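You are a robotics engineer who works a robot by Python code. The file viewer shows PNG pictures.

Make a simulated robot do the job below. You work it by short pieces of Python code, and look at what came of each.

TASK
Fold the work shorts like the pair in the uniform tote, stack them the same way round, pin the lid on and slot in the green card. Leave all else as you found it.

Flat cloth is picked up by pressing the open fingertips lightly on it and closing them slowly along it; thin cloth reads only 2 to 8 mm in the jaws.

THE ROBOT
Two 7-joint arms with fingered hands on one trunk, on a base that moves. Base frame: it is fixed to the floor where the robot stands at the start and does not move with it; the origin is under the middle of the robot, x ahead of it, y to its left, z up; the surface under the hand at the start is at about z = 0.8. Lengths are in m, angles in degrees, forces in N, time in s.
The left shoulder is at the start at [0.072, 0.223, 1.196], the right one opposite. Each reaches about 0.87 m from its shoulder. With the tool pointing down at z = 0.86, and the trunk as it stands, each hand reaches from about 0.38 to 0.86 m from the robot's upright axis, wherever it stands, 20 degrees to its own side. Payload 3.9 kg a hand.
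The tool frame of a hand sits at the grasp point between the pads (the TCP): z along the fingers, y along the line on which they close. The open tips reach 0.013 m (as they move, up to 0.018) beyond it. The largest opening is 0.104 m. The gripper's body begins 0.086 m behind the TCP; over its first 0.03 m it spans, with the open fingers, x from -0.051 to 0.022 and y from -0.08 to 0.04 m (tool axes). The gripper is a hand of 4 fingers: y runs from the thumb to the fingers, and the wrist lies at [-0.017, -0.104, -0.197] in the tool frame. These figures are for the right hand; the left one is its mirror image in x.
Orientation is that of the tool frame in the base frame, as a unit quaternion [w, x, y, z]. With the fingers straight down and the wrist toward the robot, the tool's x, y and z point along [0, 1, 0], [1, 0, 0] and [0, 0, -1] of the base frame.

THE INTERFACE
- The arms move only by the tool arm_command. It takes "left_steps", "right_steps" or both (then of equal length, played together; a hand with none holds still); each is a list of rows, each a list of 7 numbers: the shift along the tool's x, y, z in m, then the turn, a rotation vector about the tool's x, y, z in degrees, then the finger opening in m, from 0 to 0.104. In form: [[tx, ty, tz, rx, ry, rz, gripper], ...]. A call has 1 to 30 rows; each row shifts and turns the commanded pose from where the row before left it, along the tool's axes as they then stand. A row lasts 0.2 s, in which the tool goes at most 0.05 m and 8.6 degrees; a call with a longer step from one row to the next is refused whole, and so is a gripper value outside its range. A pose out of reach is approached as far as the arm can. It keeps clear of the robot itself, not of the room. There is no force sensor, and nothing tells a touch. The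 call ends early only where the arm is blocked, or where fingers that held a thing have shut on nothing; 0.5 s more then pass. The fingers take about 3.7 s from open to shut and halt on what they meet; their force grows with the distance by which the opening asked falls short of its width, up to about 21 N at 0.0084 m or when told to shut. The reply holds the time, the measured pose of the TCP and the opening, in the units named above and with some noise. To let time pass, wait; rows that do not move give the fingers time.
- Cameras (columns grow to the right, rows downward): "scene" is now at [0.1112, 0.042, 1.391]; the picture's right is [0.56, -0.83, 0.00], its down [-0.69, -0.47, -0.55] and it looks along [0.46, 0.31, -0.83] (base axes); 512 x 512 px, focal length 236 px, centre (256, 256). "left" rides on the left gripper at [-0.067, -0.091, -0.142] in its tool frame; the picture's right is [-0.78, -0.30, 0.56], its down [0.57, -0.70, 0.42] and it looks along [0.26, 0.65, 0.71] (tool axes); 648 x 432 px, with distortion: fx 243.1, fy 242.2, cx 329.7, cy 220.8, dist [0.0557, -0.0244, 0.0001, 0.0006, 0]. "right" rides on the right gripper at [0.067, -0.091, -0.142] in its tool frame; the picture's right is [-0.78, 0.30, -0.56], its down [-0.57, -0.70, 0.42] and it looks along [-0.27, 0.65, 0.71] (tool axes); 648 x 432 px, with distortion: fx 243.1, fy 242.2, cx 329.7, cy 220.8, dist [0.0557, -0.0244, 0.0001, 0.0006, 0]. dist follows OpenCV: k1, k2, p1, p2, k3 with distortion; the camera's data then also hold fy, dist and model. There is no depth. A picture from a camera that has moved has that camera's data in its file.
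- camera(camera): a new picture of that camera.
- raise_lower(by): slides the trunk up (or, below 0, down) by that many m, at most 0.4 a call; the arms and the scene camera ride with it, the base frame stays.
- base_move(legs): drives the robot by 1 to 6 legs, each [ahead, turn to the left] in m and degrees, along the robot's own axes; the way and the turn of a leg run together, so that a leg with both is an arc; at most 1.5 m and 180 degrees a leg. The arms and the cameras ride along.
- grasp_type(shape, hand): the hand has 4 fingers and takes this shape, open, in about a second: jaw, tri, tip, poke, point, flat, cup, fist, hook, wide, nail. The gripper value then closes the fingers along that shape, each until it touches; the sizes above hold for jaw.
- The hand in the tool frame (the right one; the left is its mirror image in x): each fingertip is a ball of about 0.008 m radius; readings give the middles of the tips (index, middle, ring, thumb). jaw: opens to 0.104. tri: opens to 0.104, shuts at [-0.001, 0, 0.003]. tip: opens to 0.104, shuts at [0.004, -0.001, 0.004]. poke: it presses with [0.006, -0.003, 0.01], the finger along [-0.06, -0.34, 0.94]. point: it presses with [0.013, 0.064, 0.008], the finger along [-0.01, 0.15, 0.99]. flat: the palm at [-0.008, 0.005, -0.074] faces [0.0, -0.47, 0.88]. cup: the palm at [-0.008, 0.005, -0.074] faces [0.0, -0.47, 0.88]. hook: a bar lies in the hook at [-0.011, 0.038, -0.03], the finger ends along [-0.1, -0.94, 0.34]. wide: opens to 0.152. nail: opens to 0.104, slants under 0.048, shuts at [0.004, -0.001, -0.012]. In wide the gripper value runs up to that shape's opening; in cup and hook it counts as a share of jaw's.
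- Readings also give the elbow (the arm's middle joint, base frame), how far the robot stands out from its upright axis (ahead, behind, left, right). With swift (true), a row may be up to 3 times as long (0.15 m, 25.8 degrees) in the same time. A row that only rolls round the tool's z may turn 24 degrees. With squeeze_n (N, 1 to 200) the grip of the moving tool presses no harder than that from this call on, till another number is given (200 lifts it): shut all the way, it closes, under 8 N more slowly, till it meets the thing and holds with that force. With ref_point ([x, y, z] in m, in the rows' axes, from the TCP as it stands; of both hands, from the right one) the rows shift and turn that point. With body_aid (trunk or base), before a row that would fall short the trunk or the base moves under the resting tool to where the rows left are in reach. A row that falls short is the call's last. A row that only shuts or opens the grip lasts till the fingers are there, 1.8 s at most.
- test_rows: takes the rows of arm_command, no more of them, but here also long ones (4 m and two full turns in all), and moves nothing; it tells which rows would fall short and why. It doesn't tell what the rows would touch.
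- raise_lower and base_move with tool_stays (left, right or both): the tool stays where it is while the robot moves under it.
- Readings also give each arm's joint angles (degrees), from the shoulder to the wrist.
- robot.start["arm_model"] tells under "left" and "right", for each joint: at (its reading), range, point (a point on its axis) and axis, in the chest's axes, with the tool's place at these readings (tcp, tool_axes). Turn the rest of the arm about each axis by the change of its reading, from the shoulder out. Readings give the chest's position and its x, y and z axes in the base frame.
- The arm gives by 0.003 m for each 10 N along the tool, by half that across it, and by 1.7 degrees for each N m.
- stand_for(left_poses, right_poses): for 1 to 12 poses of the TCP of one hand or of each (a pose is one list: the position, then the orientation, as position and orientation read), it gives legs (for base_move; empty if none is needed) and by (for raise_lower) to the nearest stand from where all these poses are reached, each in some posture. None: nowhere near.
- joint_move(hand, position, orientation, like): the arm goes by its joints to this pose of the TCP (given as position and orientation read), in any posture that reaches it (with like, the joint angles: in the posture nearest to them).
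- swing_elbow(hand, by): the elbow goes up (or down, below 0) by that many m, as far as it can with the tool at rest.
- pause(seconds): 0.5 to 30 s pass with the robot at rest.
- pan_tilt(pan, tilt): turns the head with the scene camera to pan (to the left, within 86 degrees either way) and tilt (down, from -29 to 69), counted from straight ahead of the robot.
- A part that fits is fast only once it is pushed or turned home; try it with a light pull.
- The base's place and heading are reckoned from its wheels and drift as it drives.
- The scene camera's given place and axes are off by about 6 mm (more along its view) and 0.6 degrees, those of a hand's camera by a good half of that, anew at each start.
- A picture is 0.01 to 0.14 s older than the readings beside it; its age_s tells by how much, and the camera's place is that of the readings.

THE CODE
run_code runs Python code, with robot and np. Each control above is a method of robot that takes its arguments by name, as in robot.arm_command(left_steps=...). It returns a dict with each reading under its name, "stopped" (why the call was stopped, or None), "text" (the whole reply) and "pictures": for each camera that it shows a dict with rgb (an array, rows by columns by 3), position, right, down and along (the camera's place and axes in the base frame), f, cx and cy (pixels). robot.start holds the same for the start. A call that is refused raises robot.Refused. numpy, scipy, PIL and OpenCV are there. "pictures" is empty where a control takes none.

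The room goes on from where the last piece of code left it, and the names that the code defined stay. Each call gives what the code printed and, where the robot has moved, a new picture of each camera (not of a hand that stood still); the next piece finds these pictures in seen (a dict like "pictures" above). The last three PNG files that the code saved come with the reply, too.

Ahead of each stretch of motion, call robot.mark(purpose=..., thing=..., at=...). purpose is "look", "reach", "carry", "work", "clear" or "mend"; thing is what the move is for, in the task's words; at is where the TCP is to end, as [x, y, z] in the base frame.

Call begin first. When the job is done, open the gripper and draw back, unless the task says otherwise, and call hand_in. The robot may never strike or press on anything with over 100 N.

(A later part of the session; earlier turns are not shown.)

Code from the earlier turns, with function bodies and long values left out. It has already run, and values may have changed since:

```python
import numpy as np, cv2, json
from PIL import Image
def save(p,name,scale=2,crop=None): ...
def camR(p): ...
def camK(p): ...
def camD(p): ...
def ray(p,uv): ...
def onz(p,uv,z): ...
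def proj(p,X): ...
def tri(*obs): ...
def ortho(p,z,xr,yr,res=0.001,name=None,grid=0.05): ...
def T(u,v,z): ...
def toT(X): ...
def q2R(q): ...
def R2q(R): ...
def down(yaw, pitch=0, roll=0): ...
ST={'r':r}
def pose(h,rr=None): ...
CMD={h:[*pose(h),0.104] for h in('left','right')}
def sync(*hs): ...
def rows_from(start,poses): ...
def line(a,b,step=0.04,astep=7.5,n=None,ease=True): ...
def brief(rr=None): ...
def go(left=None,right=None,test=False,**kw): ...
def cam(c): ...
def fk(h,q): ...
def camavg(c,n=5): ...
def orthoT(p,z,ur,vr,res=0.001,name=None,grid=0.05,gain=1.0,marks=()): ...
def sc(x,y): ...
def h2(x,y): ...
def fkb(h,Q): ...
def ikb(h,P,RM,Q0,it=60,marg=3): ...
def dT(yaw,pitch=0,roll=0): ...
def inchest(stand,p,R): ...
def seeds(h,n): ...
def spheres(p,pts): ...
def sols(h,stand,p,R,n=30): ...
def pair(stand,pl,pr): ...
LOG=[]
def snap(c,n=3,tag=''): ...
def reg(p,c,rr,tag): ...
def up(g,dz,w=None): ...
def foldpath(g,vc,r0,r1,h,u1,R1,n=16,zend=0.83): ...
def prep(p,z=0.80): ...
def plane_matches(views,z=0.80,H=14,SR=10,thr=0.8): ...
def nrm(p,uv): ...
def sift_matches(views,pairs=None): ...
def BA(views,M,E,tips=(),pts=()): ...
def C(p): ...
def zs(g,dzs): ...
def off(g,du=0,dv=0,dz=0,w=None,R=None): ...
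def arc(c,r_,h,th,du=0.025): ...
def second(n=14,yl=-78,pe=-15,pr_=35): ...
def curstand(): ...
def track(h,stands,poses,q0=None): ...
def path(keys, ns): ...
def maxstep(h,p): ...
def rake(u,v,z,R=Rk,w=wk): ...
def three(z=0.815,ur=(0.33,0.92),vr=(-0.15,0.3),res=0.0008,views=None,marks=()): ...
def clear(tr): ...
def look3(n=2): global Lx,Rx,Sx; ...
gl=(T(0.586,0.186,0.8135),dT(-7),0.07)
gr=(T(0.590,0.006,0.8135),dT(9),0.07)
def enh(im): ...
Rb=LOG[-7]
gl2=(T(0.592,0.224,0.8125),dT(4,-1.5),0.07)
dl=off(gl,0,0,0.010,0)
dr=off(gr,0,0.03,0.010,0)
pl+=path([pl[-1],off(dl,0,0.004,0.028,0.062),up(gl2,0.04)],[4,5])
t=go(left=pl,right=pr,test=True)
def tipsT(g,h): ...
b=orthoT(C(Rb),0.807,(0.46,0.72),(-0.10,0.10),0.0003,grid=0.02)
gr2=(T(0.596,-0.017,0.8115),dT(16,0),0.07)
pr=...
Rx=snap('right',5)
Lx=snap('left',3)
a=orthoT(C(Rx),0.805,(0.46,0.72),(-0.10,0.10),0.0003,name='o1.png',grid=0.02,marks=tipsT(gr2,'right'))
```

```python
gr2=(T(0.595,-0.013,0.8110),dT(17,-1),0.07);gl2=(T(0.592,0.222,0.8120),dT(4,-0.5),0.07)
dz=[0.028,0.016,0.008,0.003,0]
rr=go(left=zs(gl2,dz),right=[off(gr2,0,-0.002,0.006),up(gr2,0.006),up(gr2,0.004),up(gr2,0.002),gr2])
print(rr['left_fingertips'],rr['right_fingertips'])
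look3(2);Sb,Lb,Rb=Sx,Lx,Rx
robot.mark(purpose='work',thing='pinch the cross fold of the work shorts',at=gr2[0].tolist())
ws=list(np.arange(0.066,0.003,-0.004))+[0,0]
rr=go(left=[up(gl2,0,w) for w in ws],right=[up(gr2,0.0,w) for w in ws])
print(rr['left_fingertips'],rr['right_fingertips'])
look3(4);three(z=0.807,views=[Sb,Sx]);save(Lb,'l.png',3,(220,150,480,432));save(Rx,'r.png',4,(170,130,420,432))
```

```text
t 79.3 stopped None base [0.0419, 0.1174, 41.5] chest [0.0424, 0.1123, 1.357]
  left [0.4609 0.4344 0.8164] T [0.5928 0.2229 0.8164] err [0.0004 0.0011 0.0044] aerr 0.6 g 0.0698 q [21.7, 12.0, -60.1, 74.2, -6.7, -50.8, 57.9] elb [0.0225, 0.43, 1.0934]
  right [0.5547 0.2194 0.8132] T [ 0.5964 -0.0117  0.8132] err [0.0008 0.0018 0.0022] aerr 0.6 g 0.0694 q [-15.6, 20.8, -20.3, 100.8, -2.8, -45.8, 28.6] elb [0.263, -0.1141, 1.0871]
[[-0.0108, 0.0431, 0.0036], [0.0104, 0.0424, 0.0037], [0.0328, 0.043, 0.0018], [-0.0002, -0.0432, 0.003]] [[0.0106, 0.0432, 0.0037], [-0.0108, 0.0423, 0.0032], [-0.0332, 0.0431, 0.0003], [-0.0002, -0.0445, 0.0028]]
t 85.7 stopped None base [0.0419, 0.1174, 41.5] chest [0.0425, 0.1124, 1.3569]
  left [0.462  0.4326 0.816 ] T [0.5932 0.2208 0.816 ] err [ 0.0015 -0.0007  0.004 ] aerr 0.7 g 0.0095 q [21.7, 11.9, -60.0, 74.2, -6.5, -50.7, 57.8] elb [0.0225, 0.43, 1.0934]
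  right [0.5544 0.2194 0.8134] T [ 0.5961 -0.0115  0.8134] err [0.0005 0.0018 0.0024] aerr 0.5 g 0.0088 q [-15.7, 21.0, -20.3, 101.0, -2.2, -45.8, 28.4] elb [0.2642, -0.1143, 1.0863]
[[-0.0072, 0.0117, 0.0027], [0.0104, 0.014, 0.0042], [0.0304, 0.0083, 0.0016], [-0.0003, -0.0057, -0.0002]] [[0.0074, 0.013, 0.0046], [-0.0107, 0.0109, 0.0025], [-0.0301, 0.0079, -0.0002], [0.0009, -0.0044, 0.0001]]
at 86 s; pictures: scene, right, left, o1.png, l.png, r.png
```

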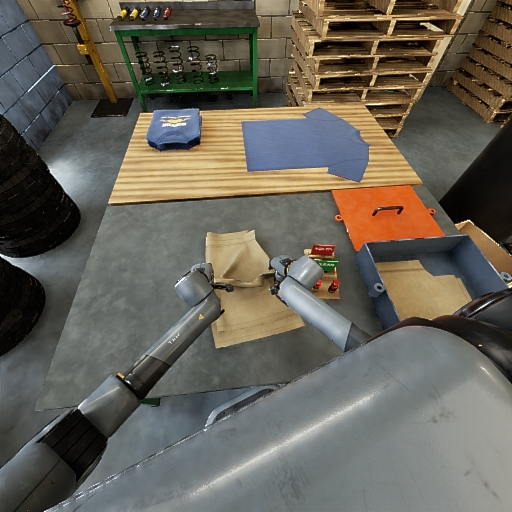

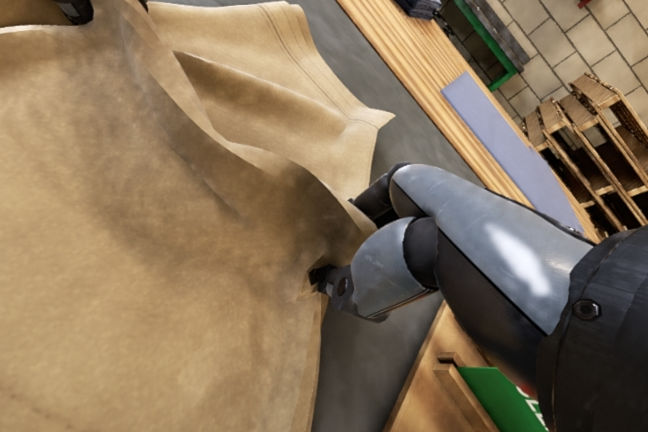

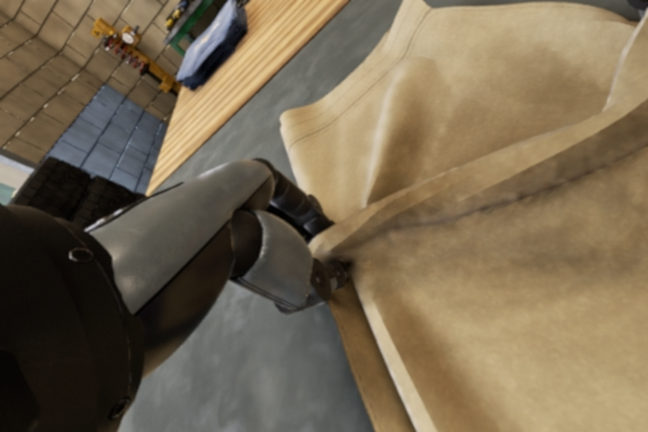

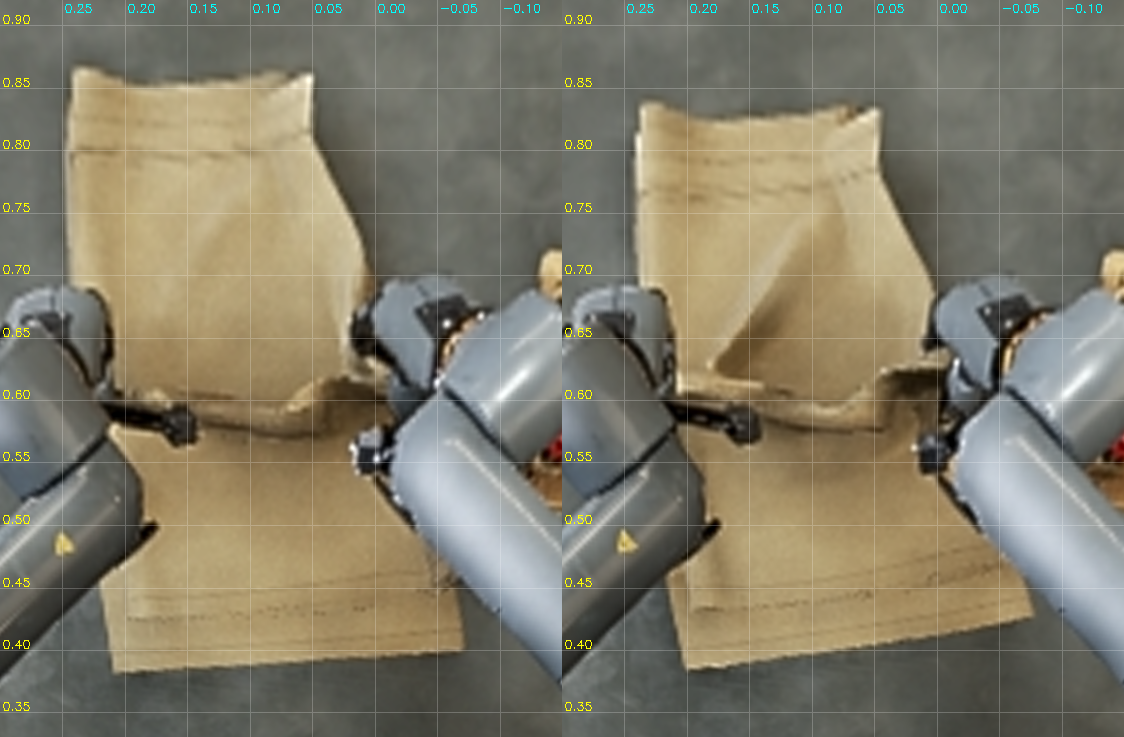

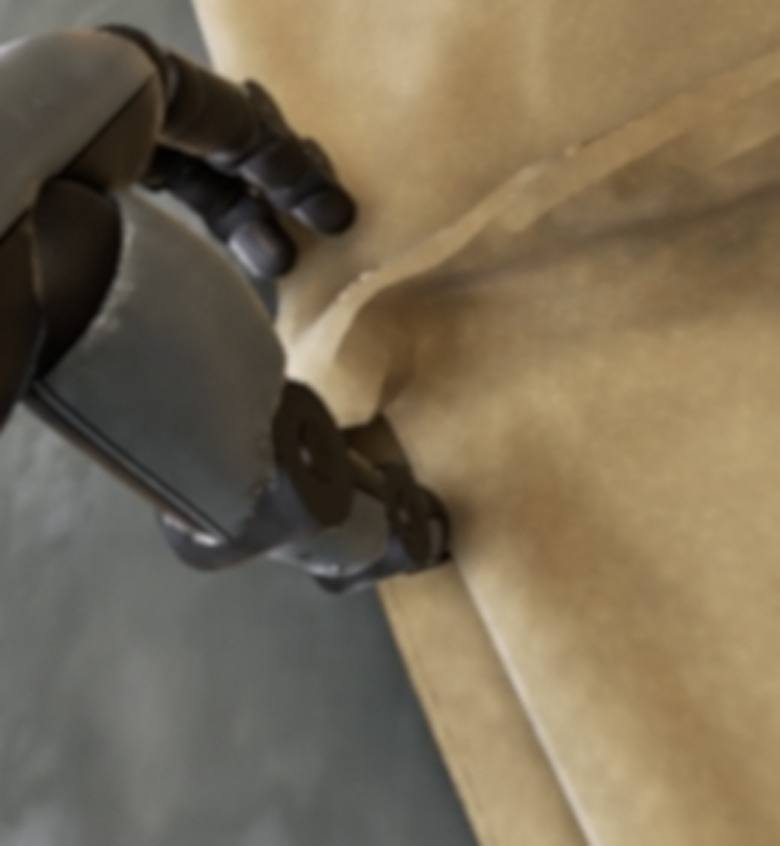

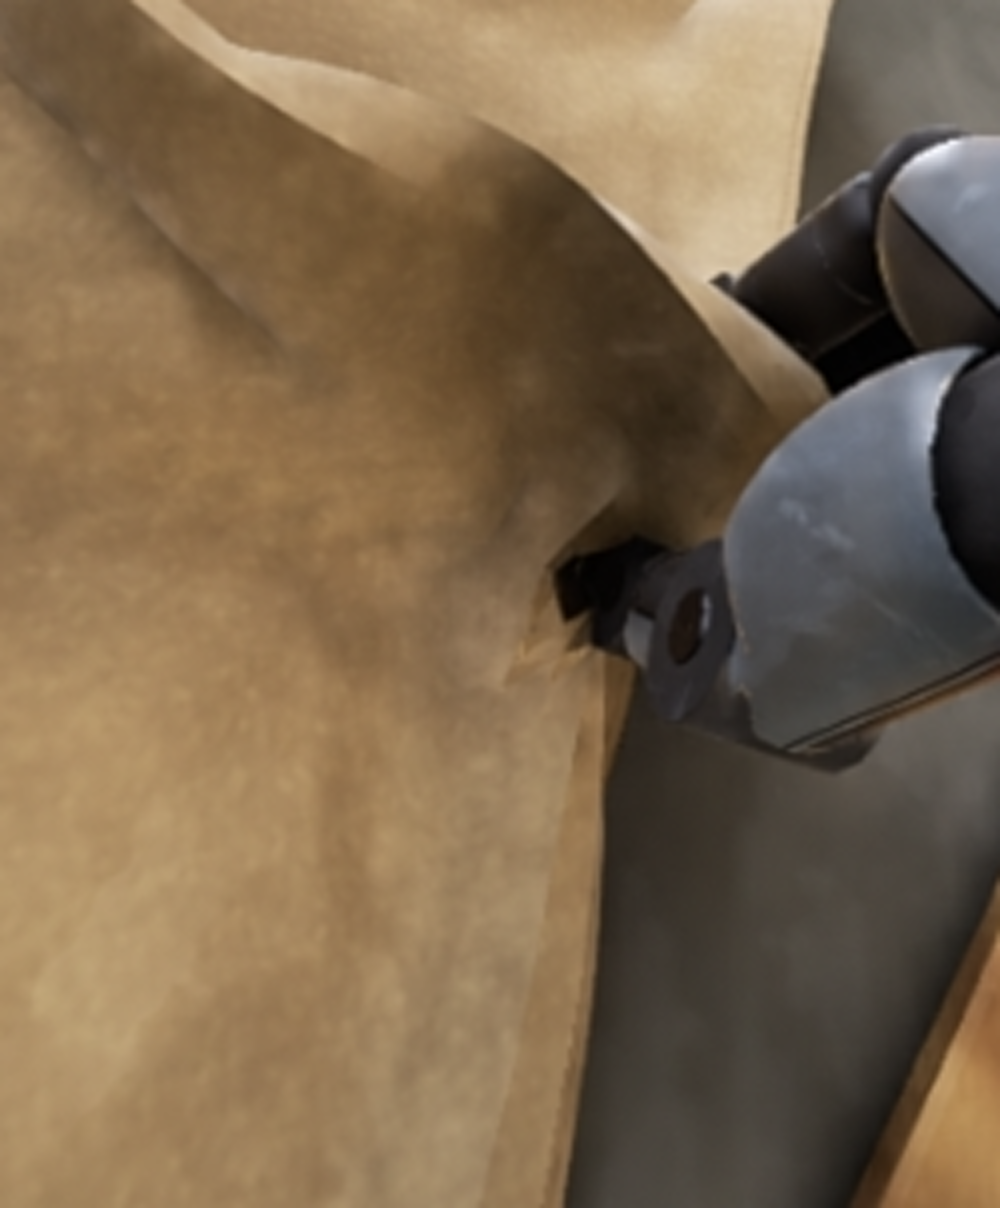

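```python
robot.mark(purpose='carry',thing='work shorts',at=T(0.385,-0.615,0.85).tolist())
ul=(T(0.594,0.225,0.92),dT(0),0.0);ur=(T(0.594,-0.016,0.92),dT(6),0.0)
rr=go(left=line(CMD['left'],ul,n=9),right=line(CMD['right'],ur,n=9))
print(rr['left_fingertips'],rr['right_fingertips'])
look3(4);save(enh(np.ascontiguousarray(Sx['rgb'][215:360,170:340])),'s.png',6)
```

```text
t 88.0 stopped None base [0.0419, 0.1174, 41.5] chest [0.0441, 0.1133, 1.3552]
  left [0.4627 0.4373 0.9211] T [0.5956 0.2249 0.9211] err [0.0015 0.0005 0.0011] aerr 0.7 g 0.0051 q [23.7, 18.1, -56.3, 95.0, 2.1, -65.6, 48.8] elb [0.0172, 0.4595, 1.1047]
  right [0.554  0.2158 0.9195] T [ 0.5944 -0.0147  0.9195] err [-0.0002  0.0013 -0.0005] aerr 0.3 g 0.0051 q [-17.7, 18.5, -17.4, 119.2, -7.8, -65.6, 35.1] elb [0.2484, -0.1096, 1.0841]
[[-0.0081, 0.0119, 0.0041], [0.0109, 0.0106, 0.0043], [0.0306, 0.0061, 0.0005], [-0.0002, -0.0053, 0.0009]] [[0.0074, 0.013, 0.0046], [-0.011, 0.0085, 0.0027], [-0.03, 0.0052, -0.0001], [0.0009, -0.0044, 0.0001]]
at 88 s; pictures: scene, right, left, s.png
```

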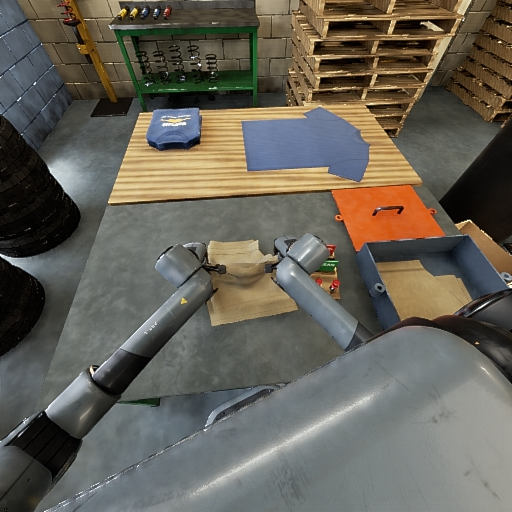

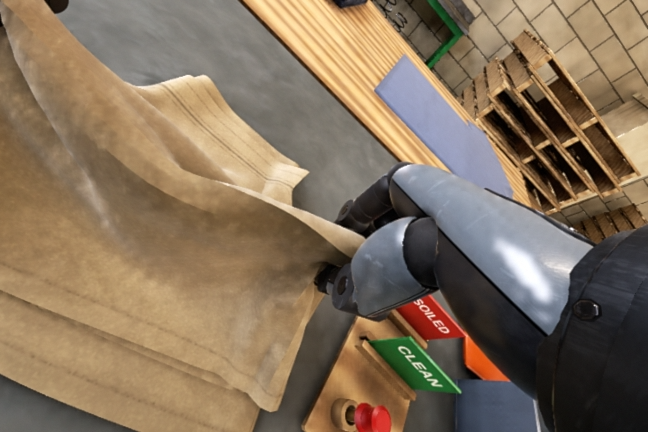

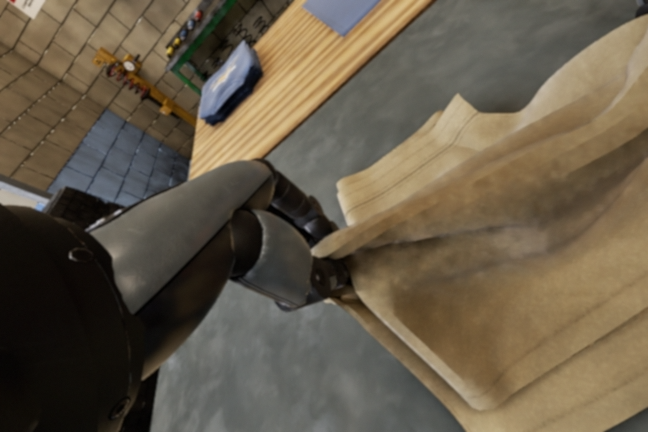

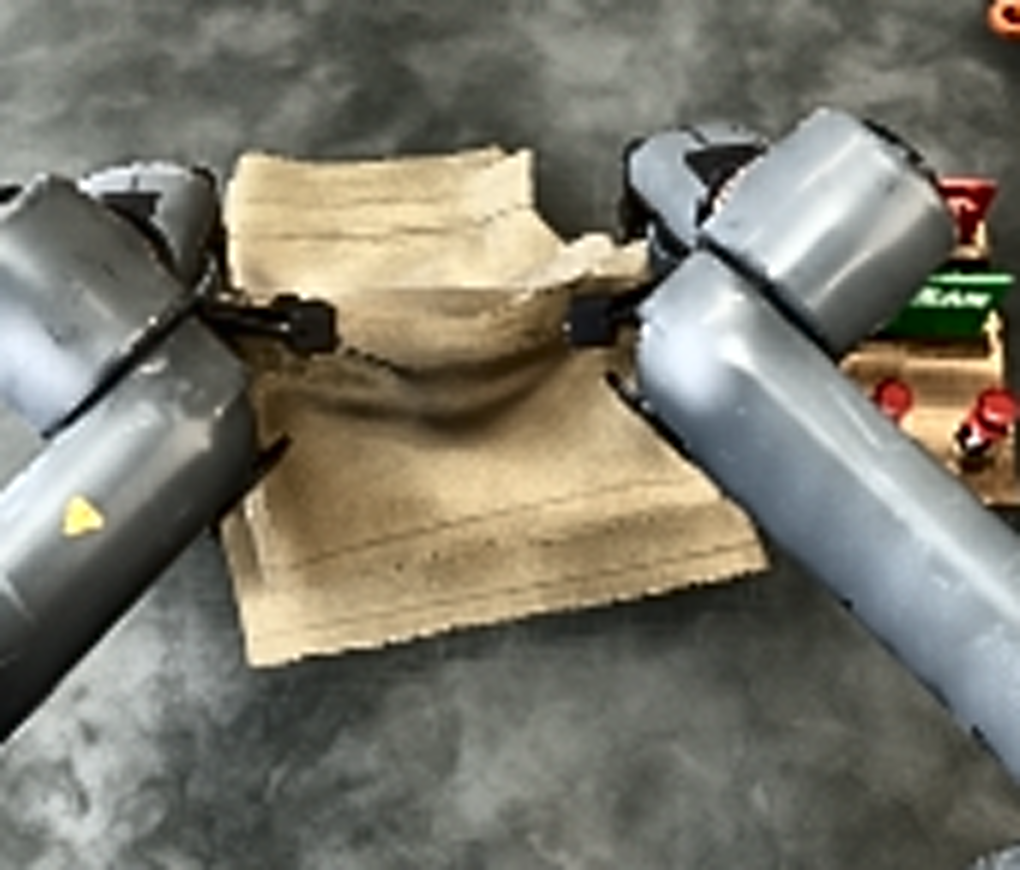

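```python
ul=(T(0.62,0.226,1.10),dT(0),0.0);ur=(T(0.62,-0.018,1.10),dT(5),0.0)
pl=line(CMD['left'],ul,n=14);pr=line(CMD['right'],ur,n=14)
t=go(left=pl,right=pr,test=True)
if 'every row is in reach' in t['text']:
    rr=go(left=pl,right=pr)
    print(rr['left_fingertips'],rr['right_fingertips'])
    look3(4);save(enh(np.ascontiguousarray(Sx['rgb'][170:330,150:350])),'s.png',5);save(Rx,'r.png',2);save(Lx,'l.png',2)
```

```text
every row is in reach
left fingertips at the last pose, as now bent (base frame): [[0.499, 0.445, 1.098], [0.491, 0.462, 1.098], [0.479, 0.478, 1.102], [0.481, 0.445, 1.101]]
right fingertips at the last pose, as now bent (base frame): [[0.586, 0.235, 1.096], [0.592, 0.217, 1.097], [0.597, 0.198, 1.1], [0.575, 0.221, 1.1]]
t 91.4 stopped None base [0.0419, 0.1174, 41.5] chest [0.0443, 0.1133, 1.3553]
  left [0.4854 0.4487 1.1017] T [0.621  0.2266 1.1017] err [0.0006 0.0009 0.0017] aerr 0.4 g 0.0053 q [37.2, 16.0, -45.1, 107.8, 15.1, -89.3, 42.6] elb [0.0767, 0.4909, 1.1434]
  right [0.578  0.2246 1.0997] T [ 0.6199 -0.0159  1.0997] err [-0.0009  0.0019 -0.0003] aerr 0.2 g 0.0052 q [0.0, 21.1, -8.7, 135.6, 3.6, -98.6, 31.2] elb [0.3334, -0.0633, 1.0849]
[[-0.0081, 0.0119, 0.0041], [0.0109, 0.0106, 0.0043], [0.0306, 0.0061, 0.0005], [-0.0002, -0.0053, 0.0009]] [[0.0074, 0.013, 0.0046], [-0.011, 0.0085, 0.0027], [-0.03, 0.0052, -0.0001], [0.0009, -0.0044, 0.0001]]
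at 92 s; pictures: scene, right, left, s.png, r.png, l.png
```

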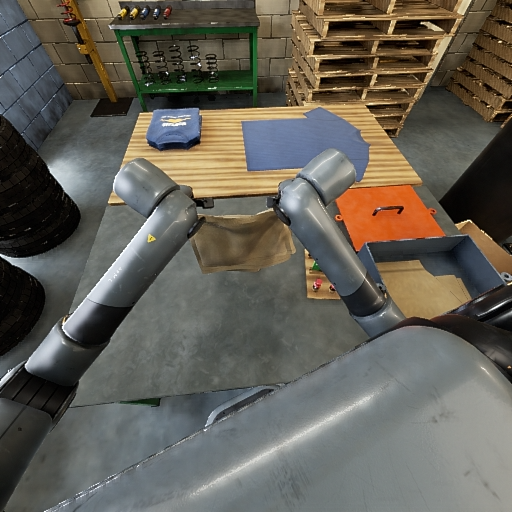

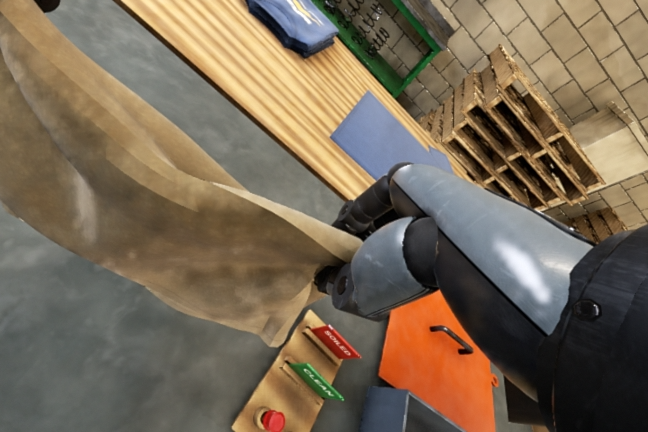

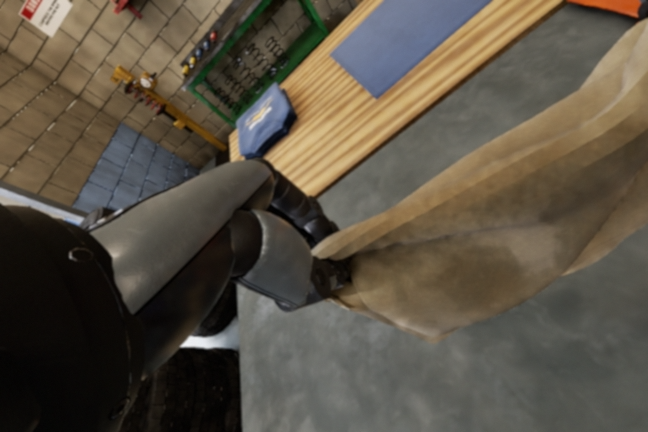

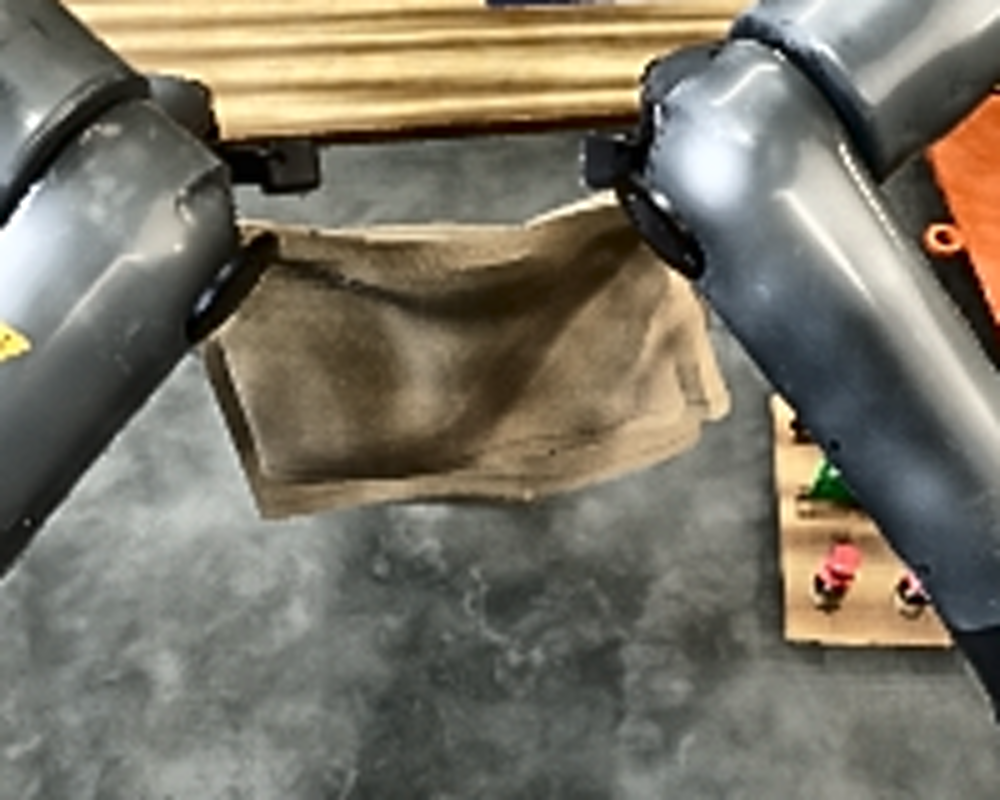

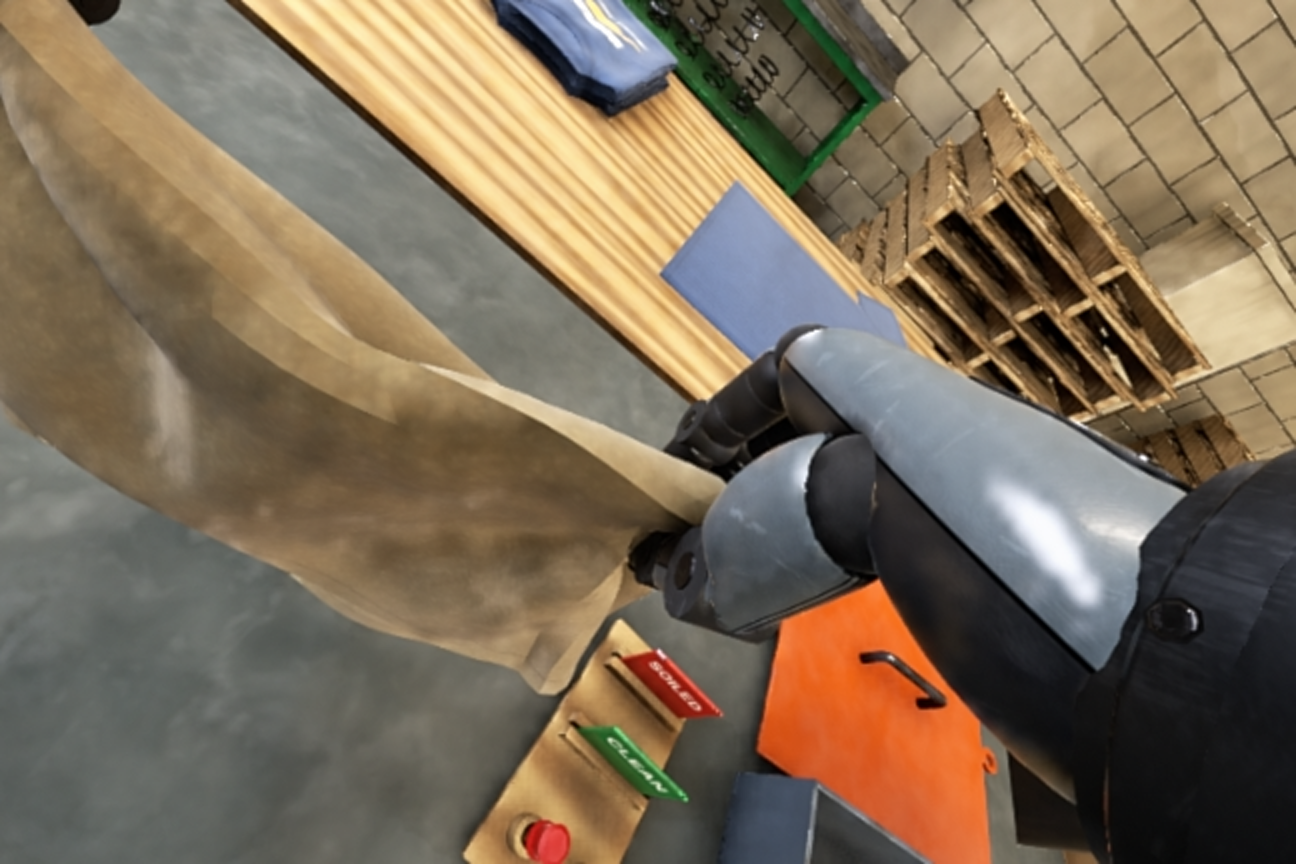

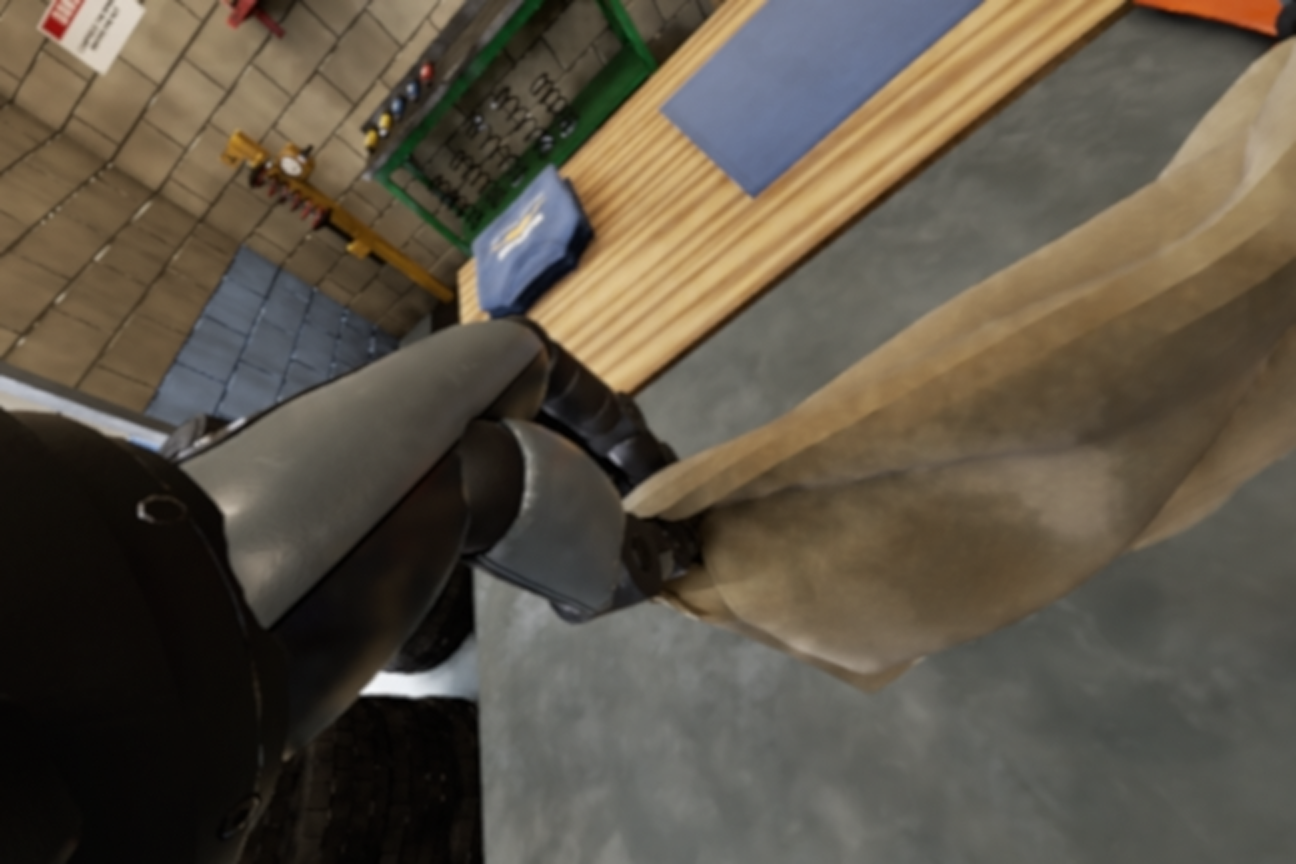

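```python
robot.mark(purpose='carry',thing='work shorts to the uniform tote',at=T(0.6,-0.615,1.21).tolist())
ST['r']=robot.raise_lower(by=0.105);sync();brief()
if min(ST['r']['left_gripper_width'],ST['r']['right_gripper_width'])>0.003:
    ST['r']=robot.base_move(legs=[[0,-112.5],[0.57,0],[0,99]]);ST['stand']=3;sync();brief()
    print(ST['r']['text'][-300:])
    look3(4);save(Sx,'s.png',2);orthoT(C(Sx),0.8,(0.2,1.1),(-0.9,0.1),0.001,'o1.png')
```

```text
t 94.0 stopped None base [0.0419, 0.1174, 41.5] chest [0.0441, 0.1132, 1.4605]
  left [0.4865 0.4502 1.2071] T [0.6225 0.2276 1.2071] err [0. 0. 0.] aerr 0.0 g 0.0053 q [37.6, 16.5, -45.4, 107.8, 15.6, -89.1, 43.1] elb [0.08, 0.4892, 1.251]
  right [0.5778 0.2239 1.2039] T [ 0.6194 -0.0164  1.2039] err [0. 0. 0.] aerr 0.0 g 0.0052 q [-0.1, 21.0, -8.6, 135.7, 3.6, -98.6, 31.1] elb [0.3302, -0.0634, 1.1865]
t 106.6 stopped None base [0.2478, -0.4321, 27.7] chest [0.2486, -0.434, 1.46]
  left [ 0.7584 -0.2141  1.2068] T [ 0.617  -0.4902  1.2068] err [0. 0. 0.] aerr 0.0 g 0.0043 q [37.6, 16.3, -45.3, 107.8, 15.4, -89.4, 43.4] elb [0.3707, -0.0743, 1.2501]
  right [ 0.7954 -0.4538  1.2049] T [ 0.5587 -0.7256  1.2049] err [0. 0. 0.] aerr 0.0 g 0.0037 q [-0.1, 21.0, -8.7, 135.7, 3.4, -98.5, 31.1] elb [0.4881, -0.6737, 1.1893]
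737, 1.1893]
trunk travel left (down, up): [-0.913, 0.027]
robot x, y, heading: [0.2478, -0.4321, 27.7]
stands out: [0.609, 0.239, 0.327, 0.388]
chest position: [0.2486, -0.434, 1.46]
chest axes: [[0.8854, 0.4648, -0.0005], [-0.4648, 0.8854, 0.0], [0.0004, 0.0002, 1.0]]
head pan, tilt: [-24.9, 56.1]
at 107 s; pictures: scene, right, left, s.png, o1.png
```

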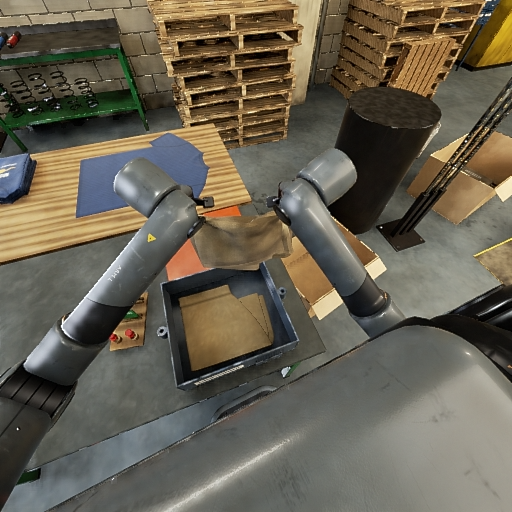

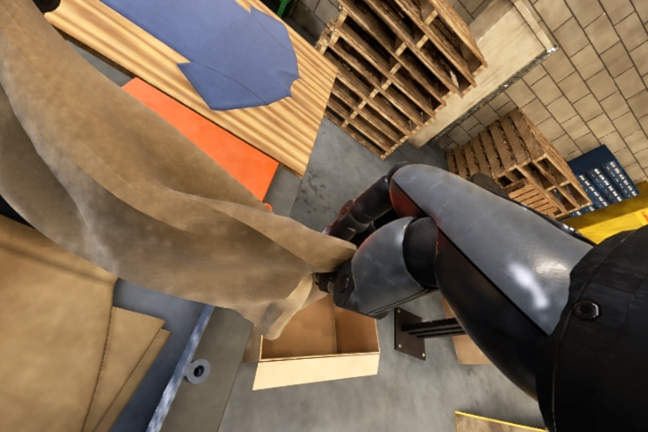

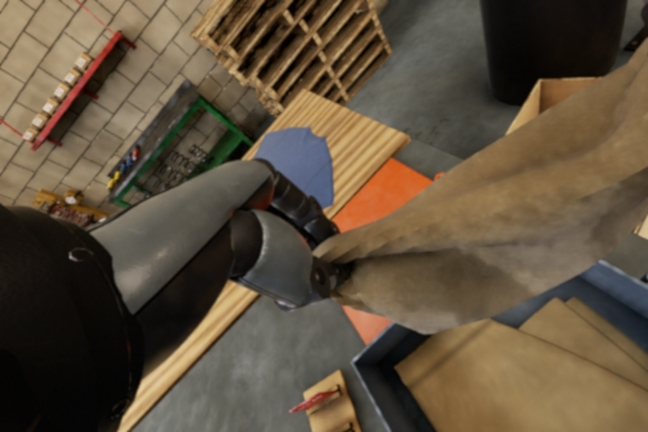

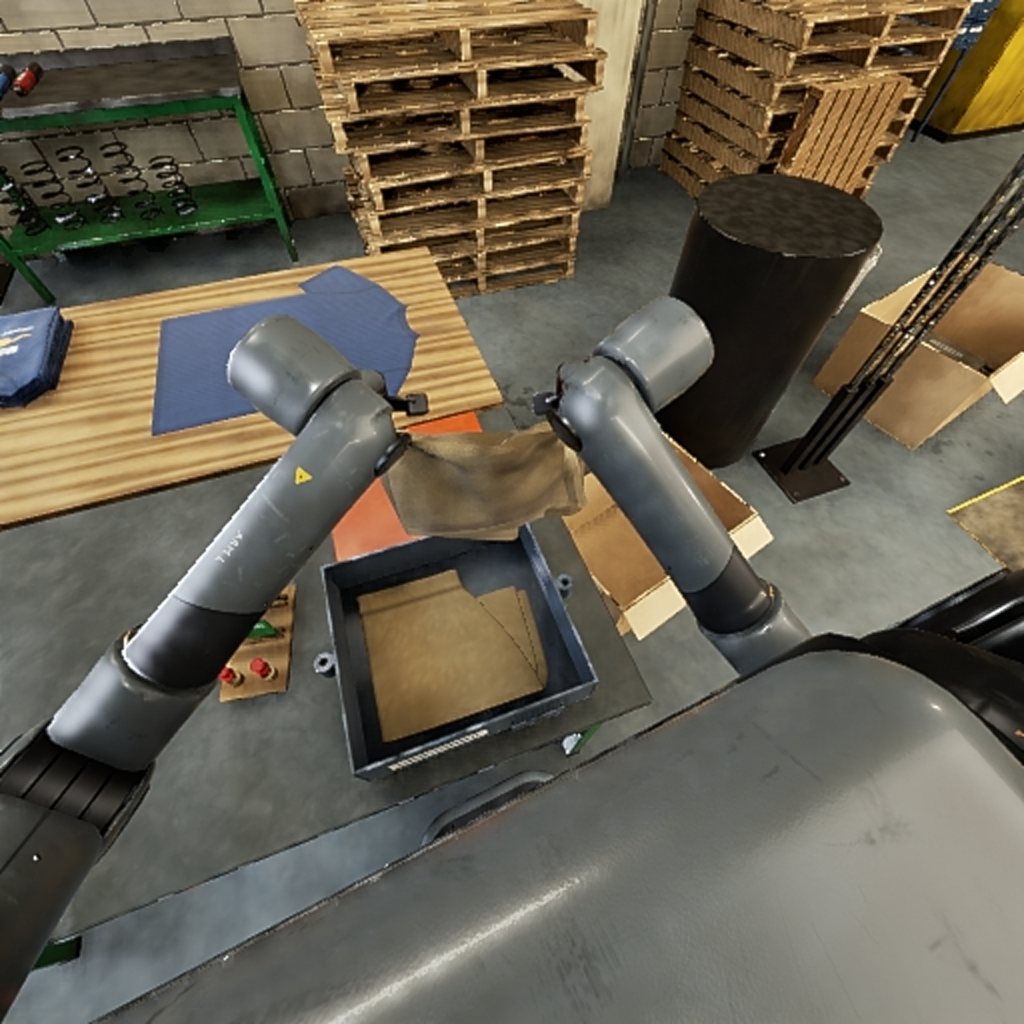

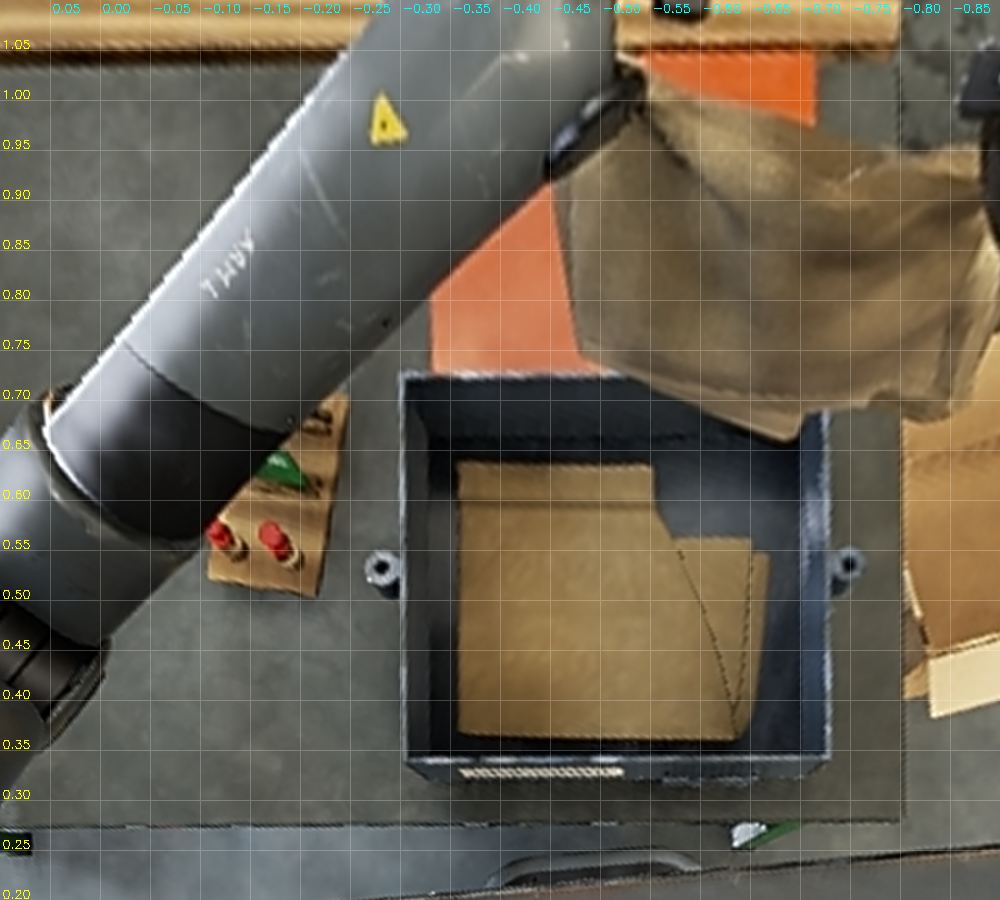

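```python
Sp,Lp,Rp=LOG[-6:-3]
look3(6)
def big(p,crop,s,e=True):
    x0,y0,x1,y1=crop;im=np.ascontiguousarray(p['rgb'][y0:y1,x0:x1])
    return cv2.resize(enh(im) if e else im,None,fx=s,fy=s,interpolation=cv2.INTER_CUBIC)
Image.fromarray(np.hstack([big(p,(180,195,310,285),7) for p in(Sp,Sx)])).save('s.png')
Image.fromarray(np.hstack([big(p,(60,130,400,370),2.7) for p in(Rp,Rx)])).save('r.png')
Image.fromarray(np.hstack([big(p,(290,0,648,370),2.6) for p in(Lp,Lx)])).save('l.png')
```

```text
at 107 s; pictures: s.png, r.png, l.png
```

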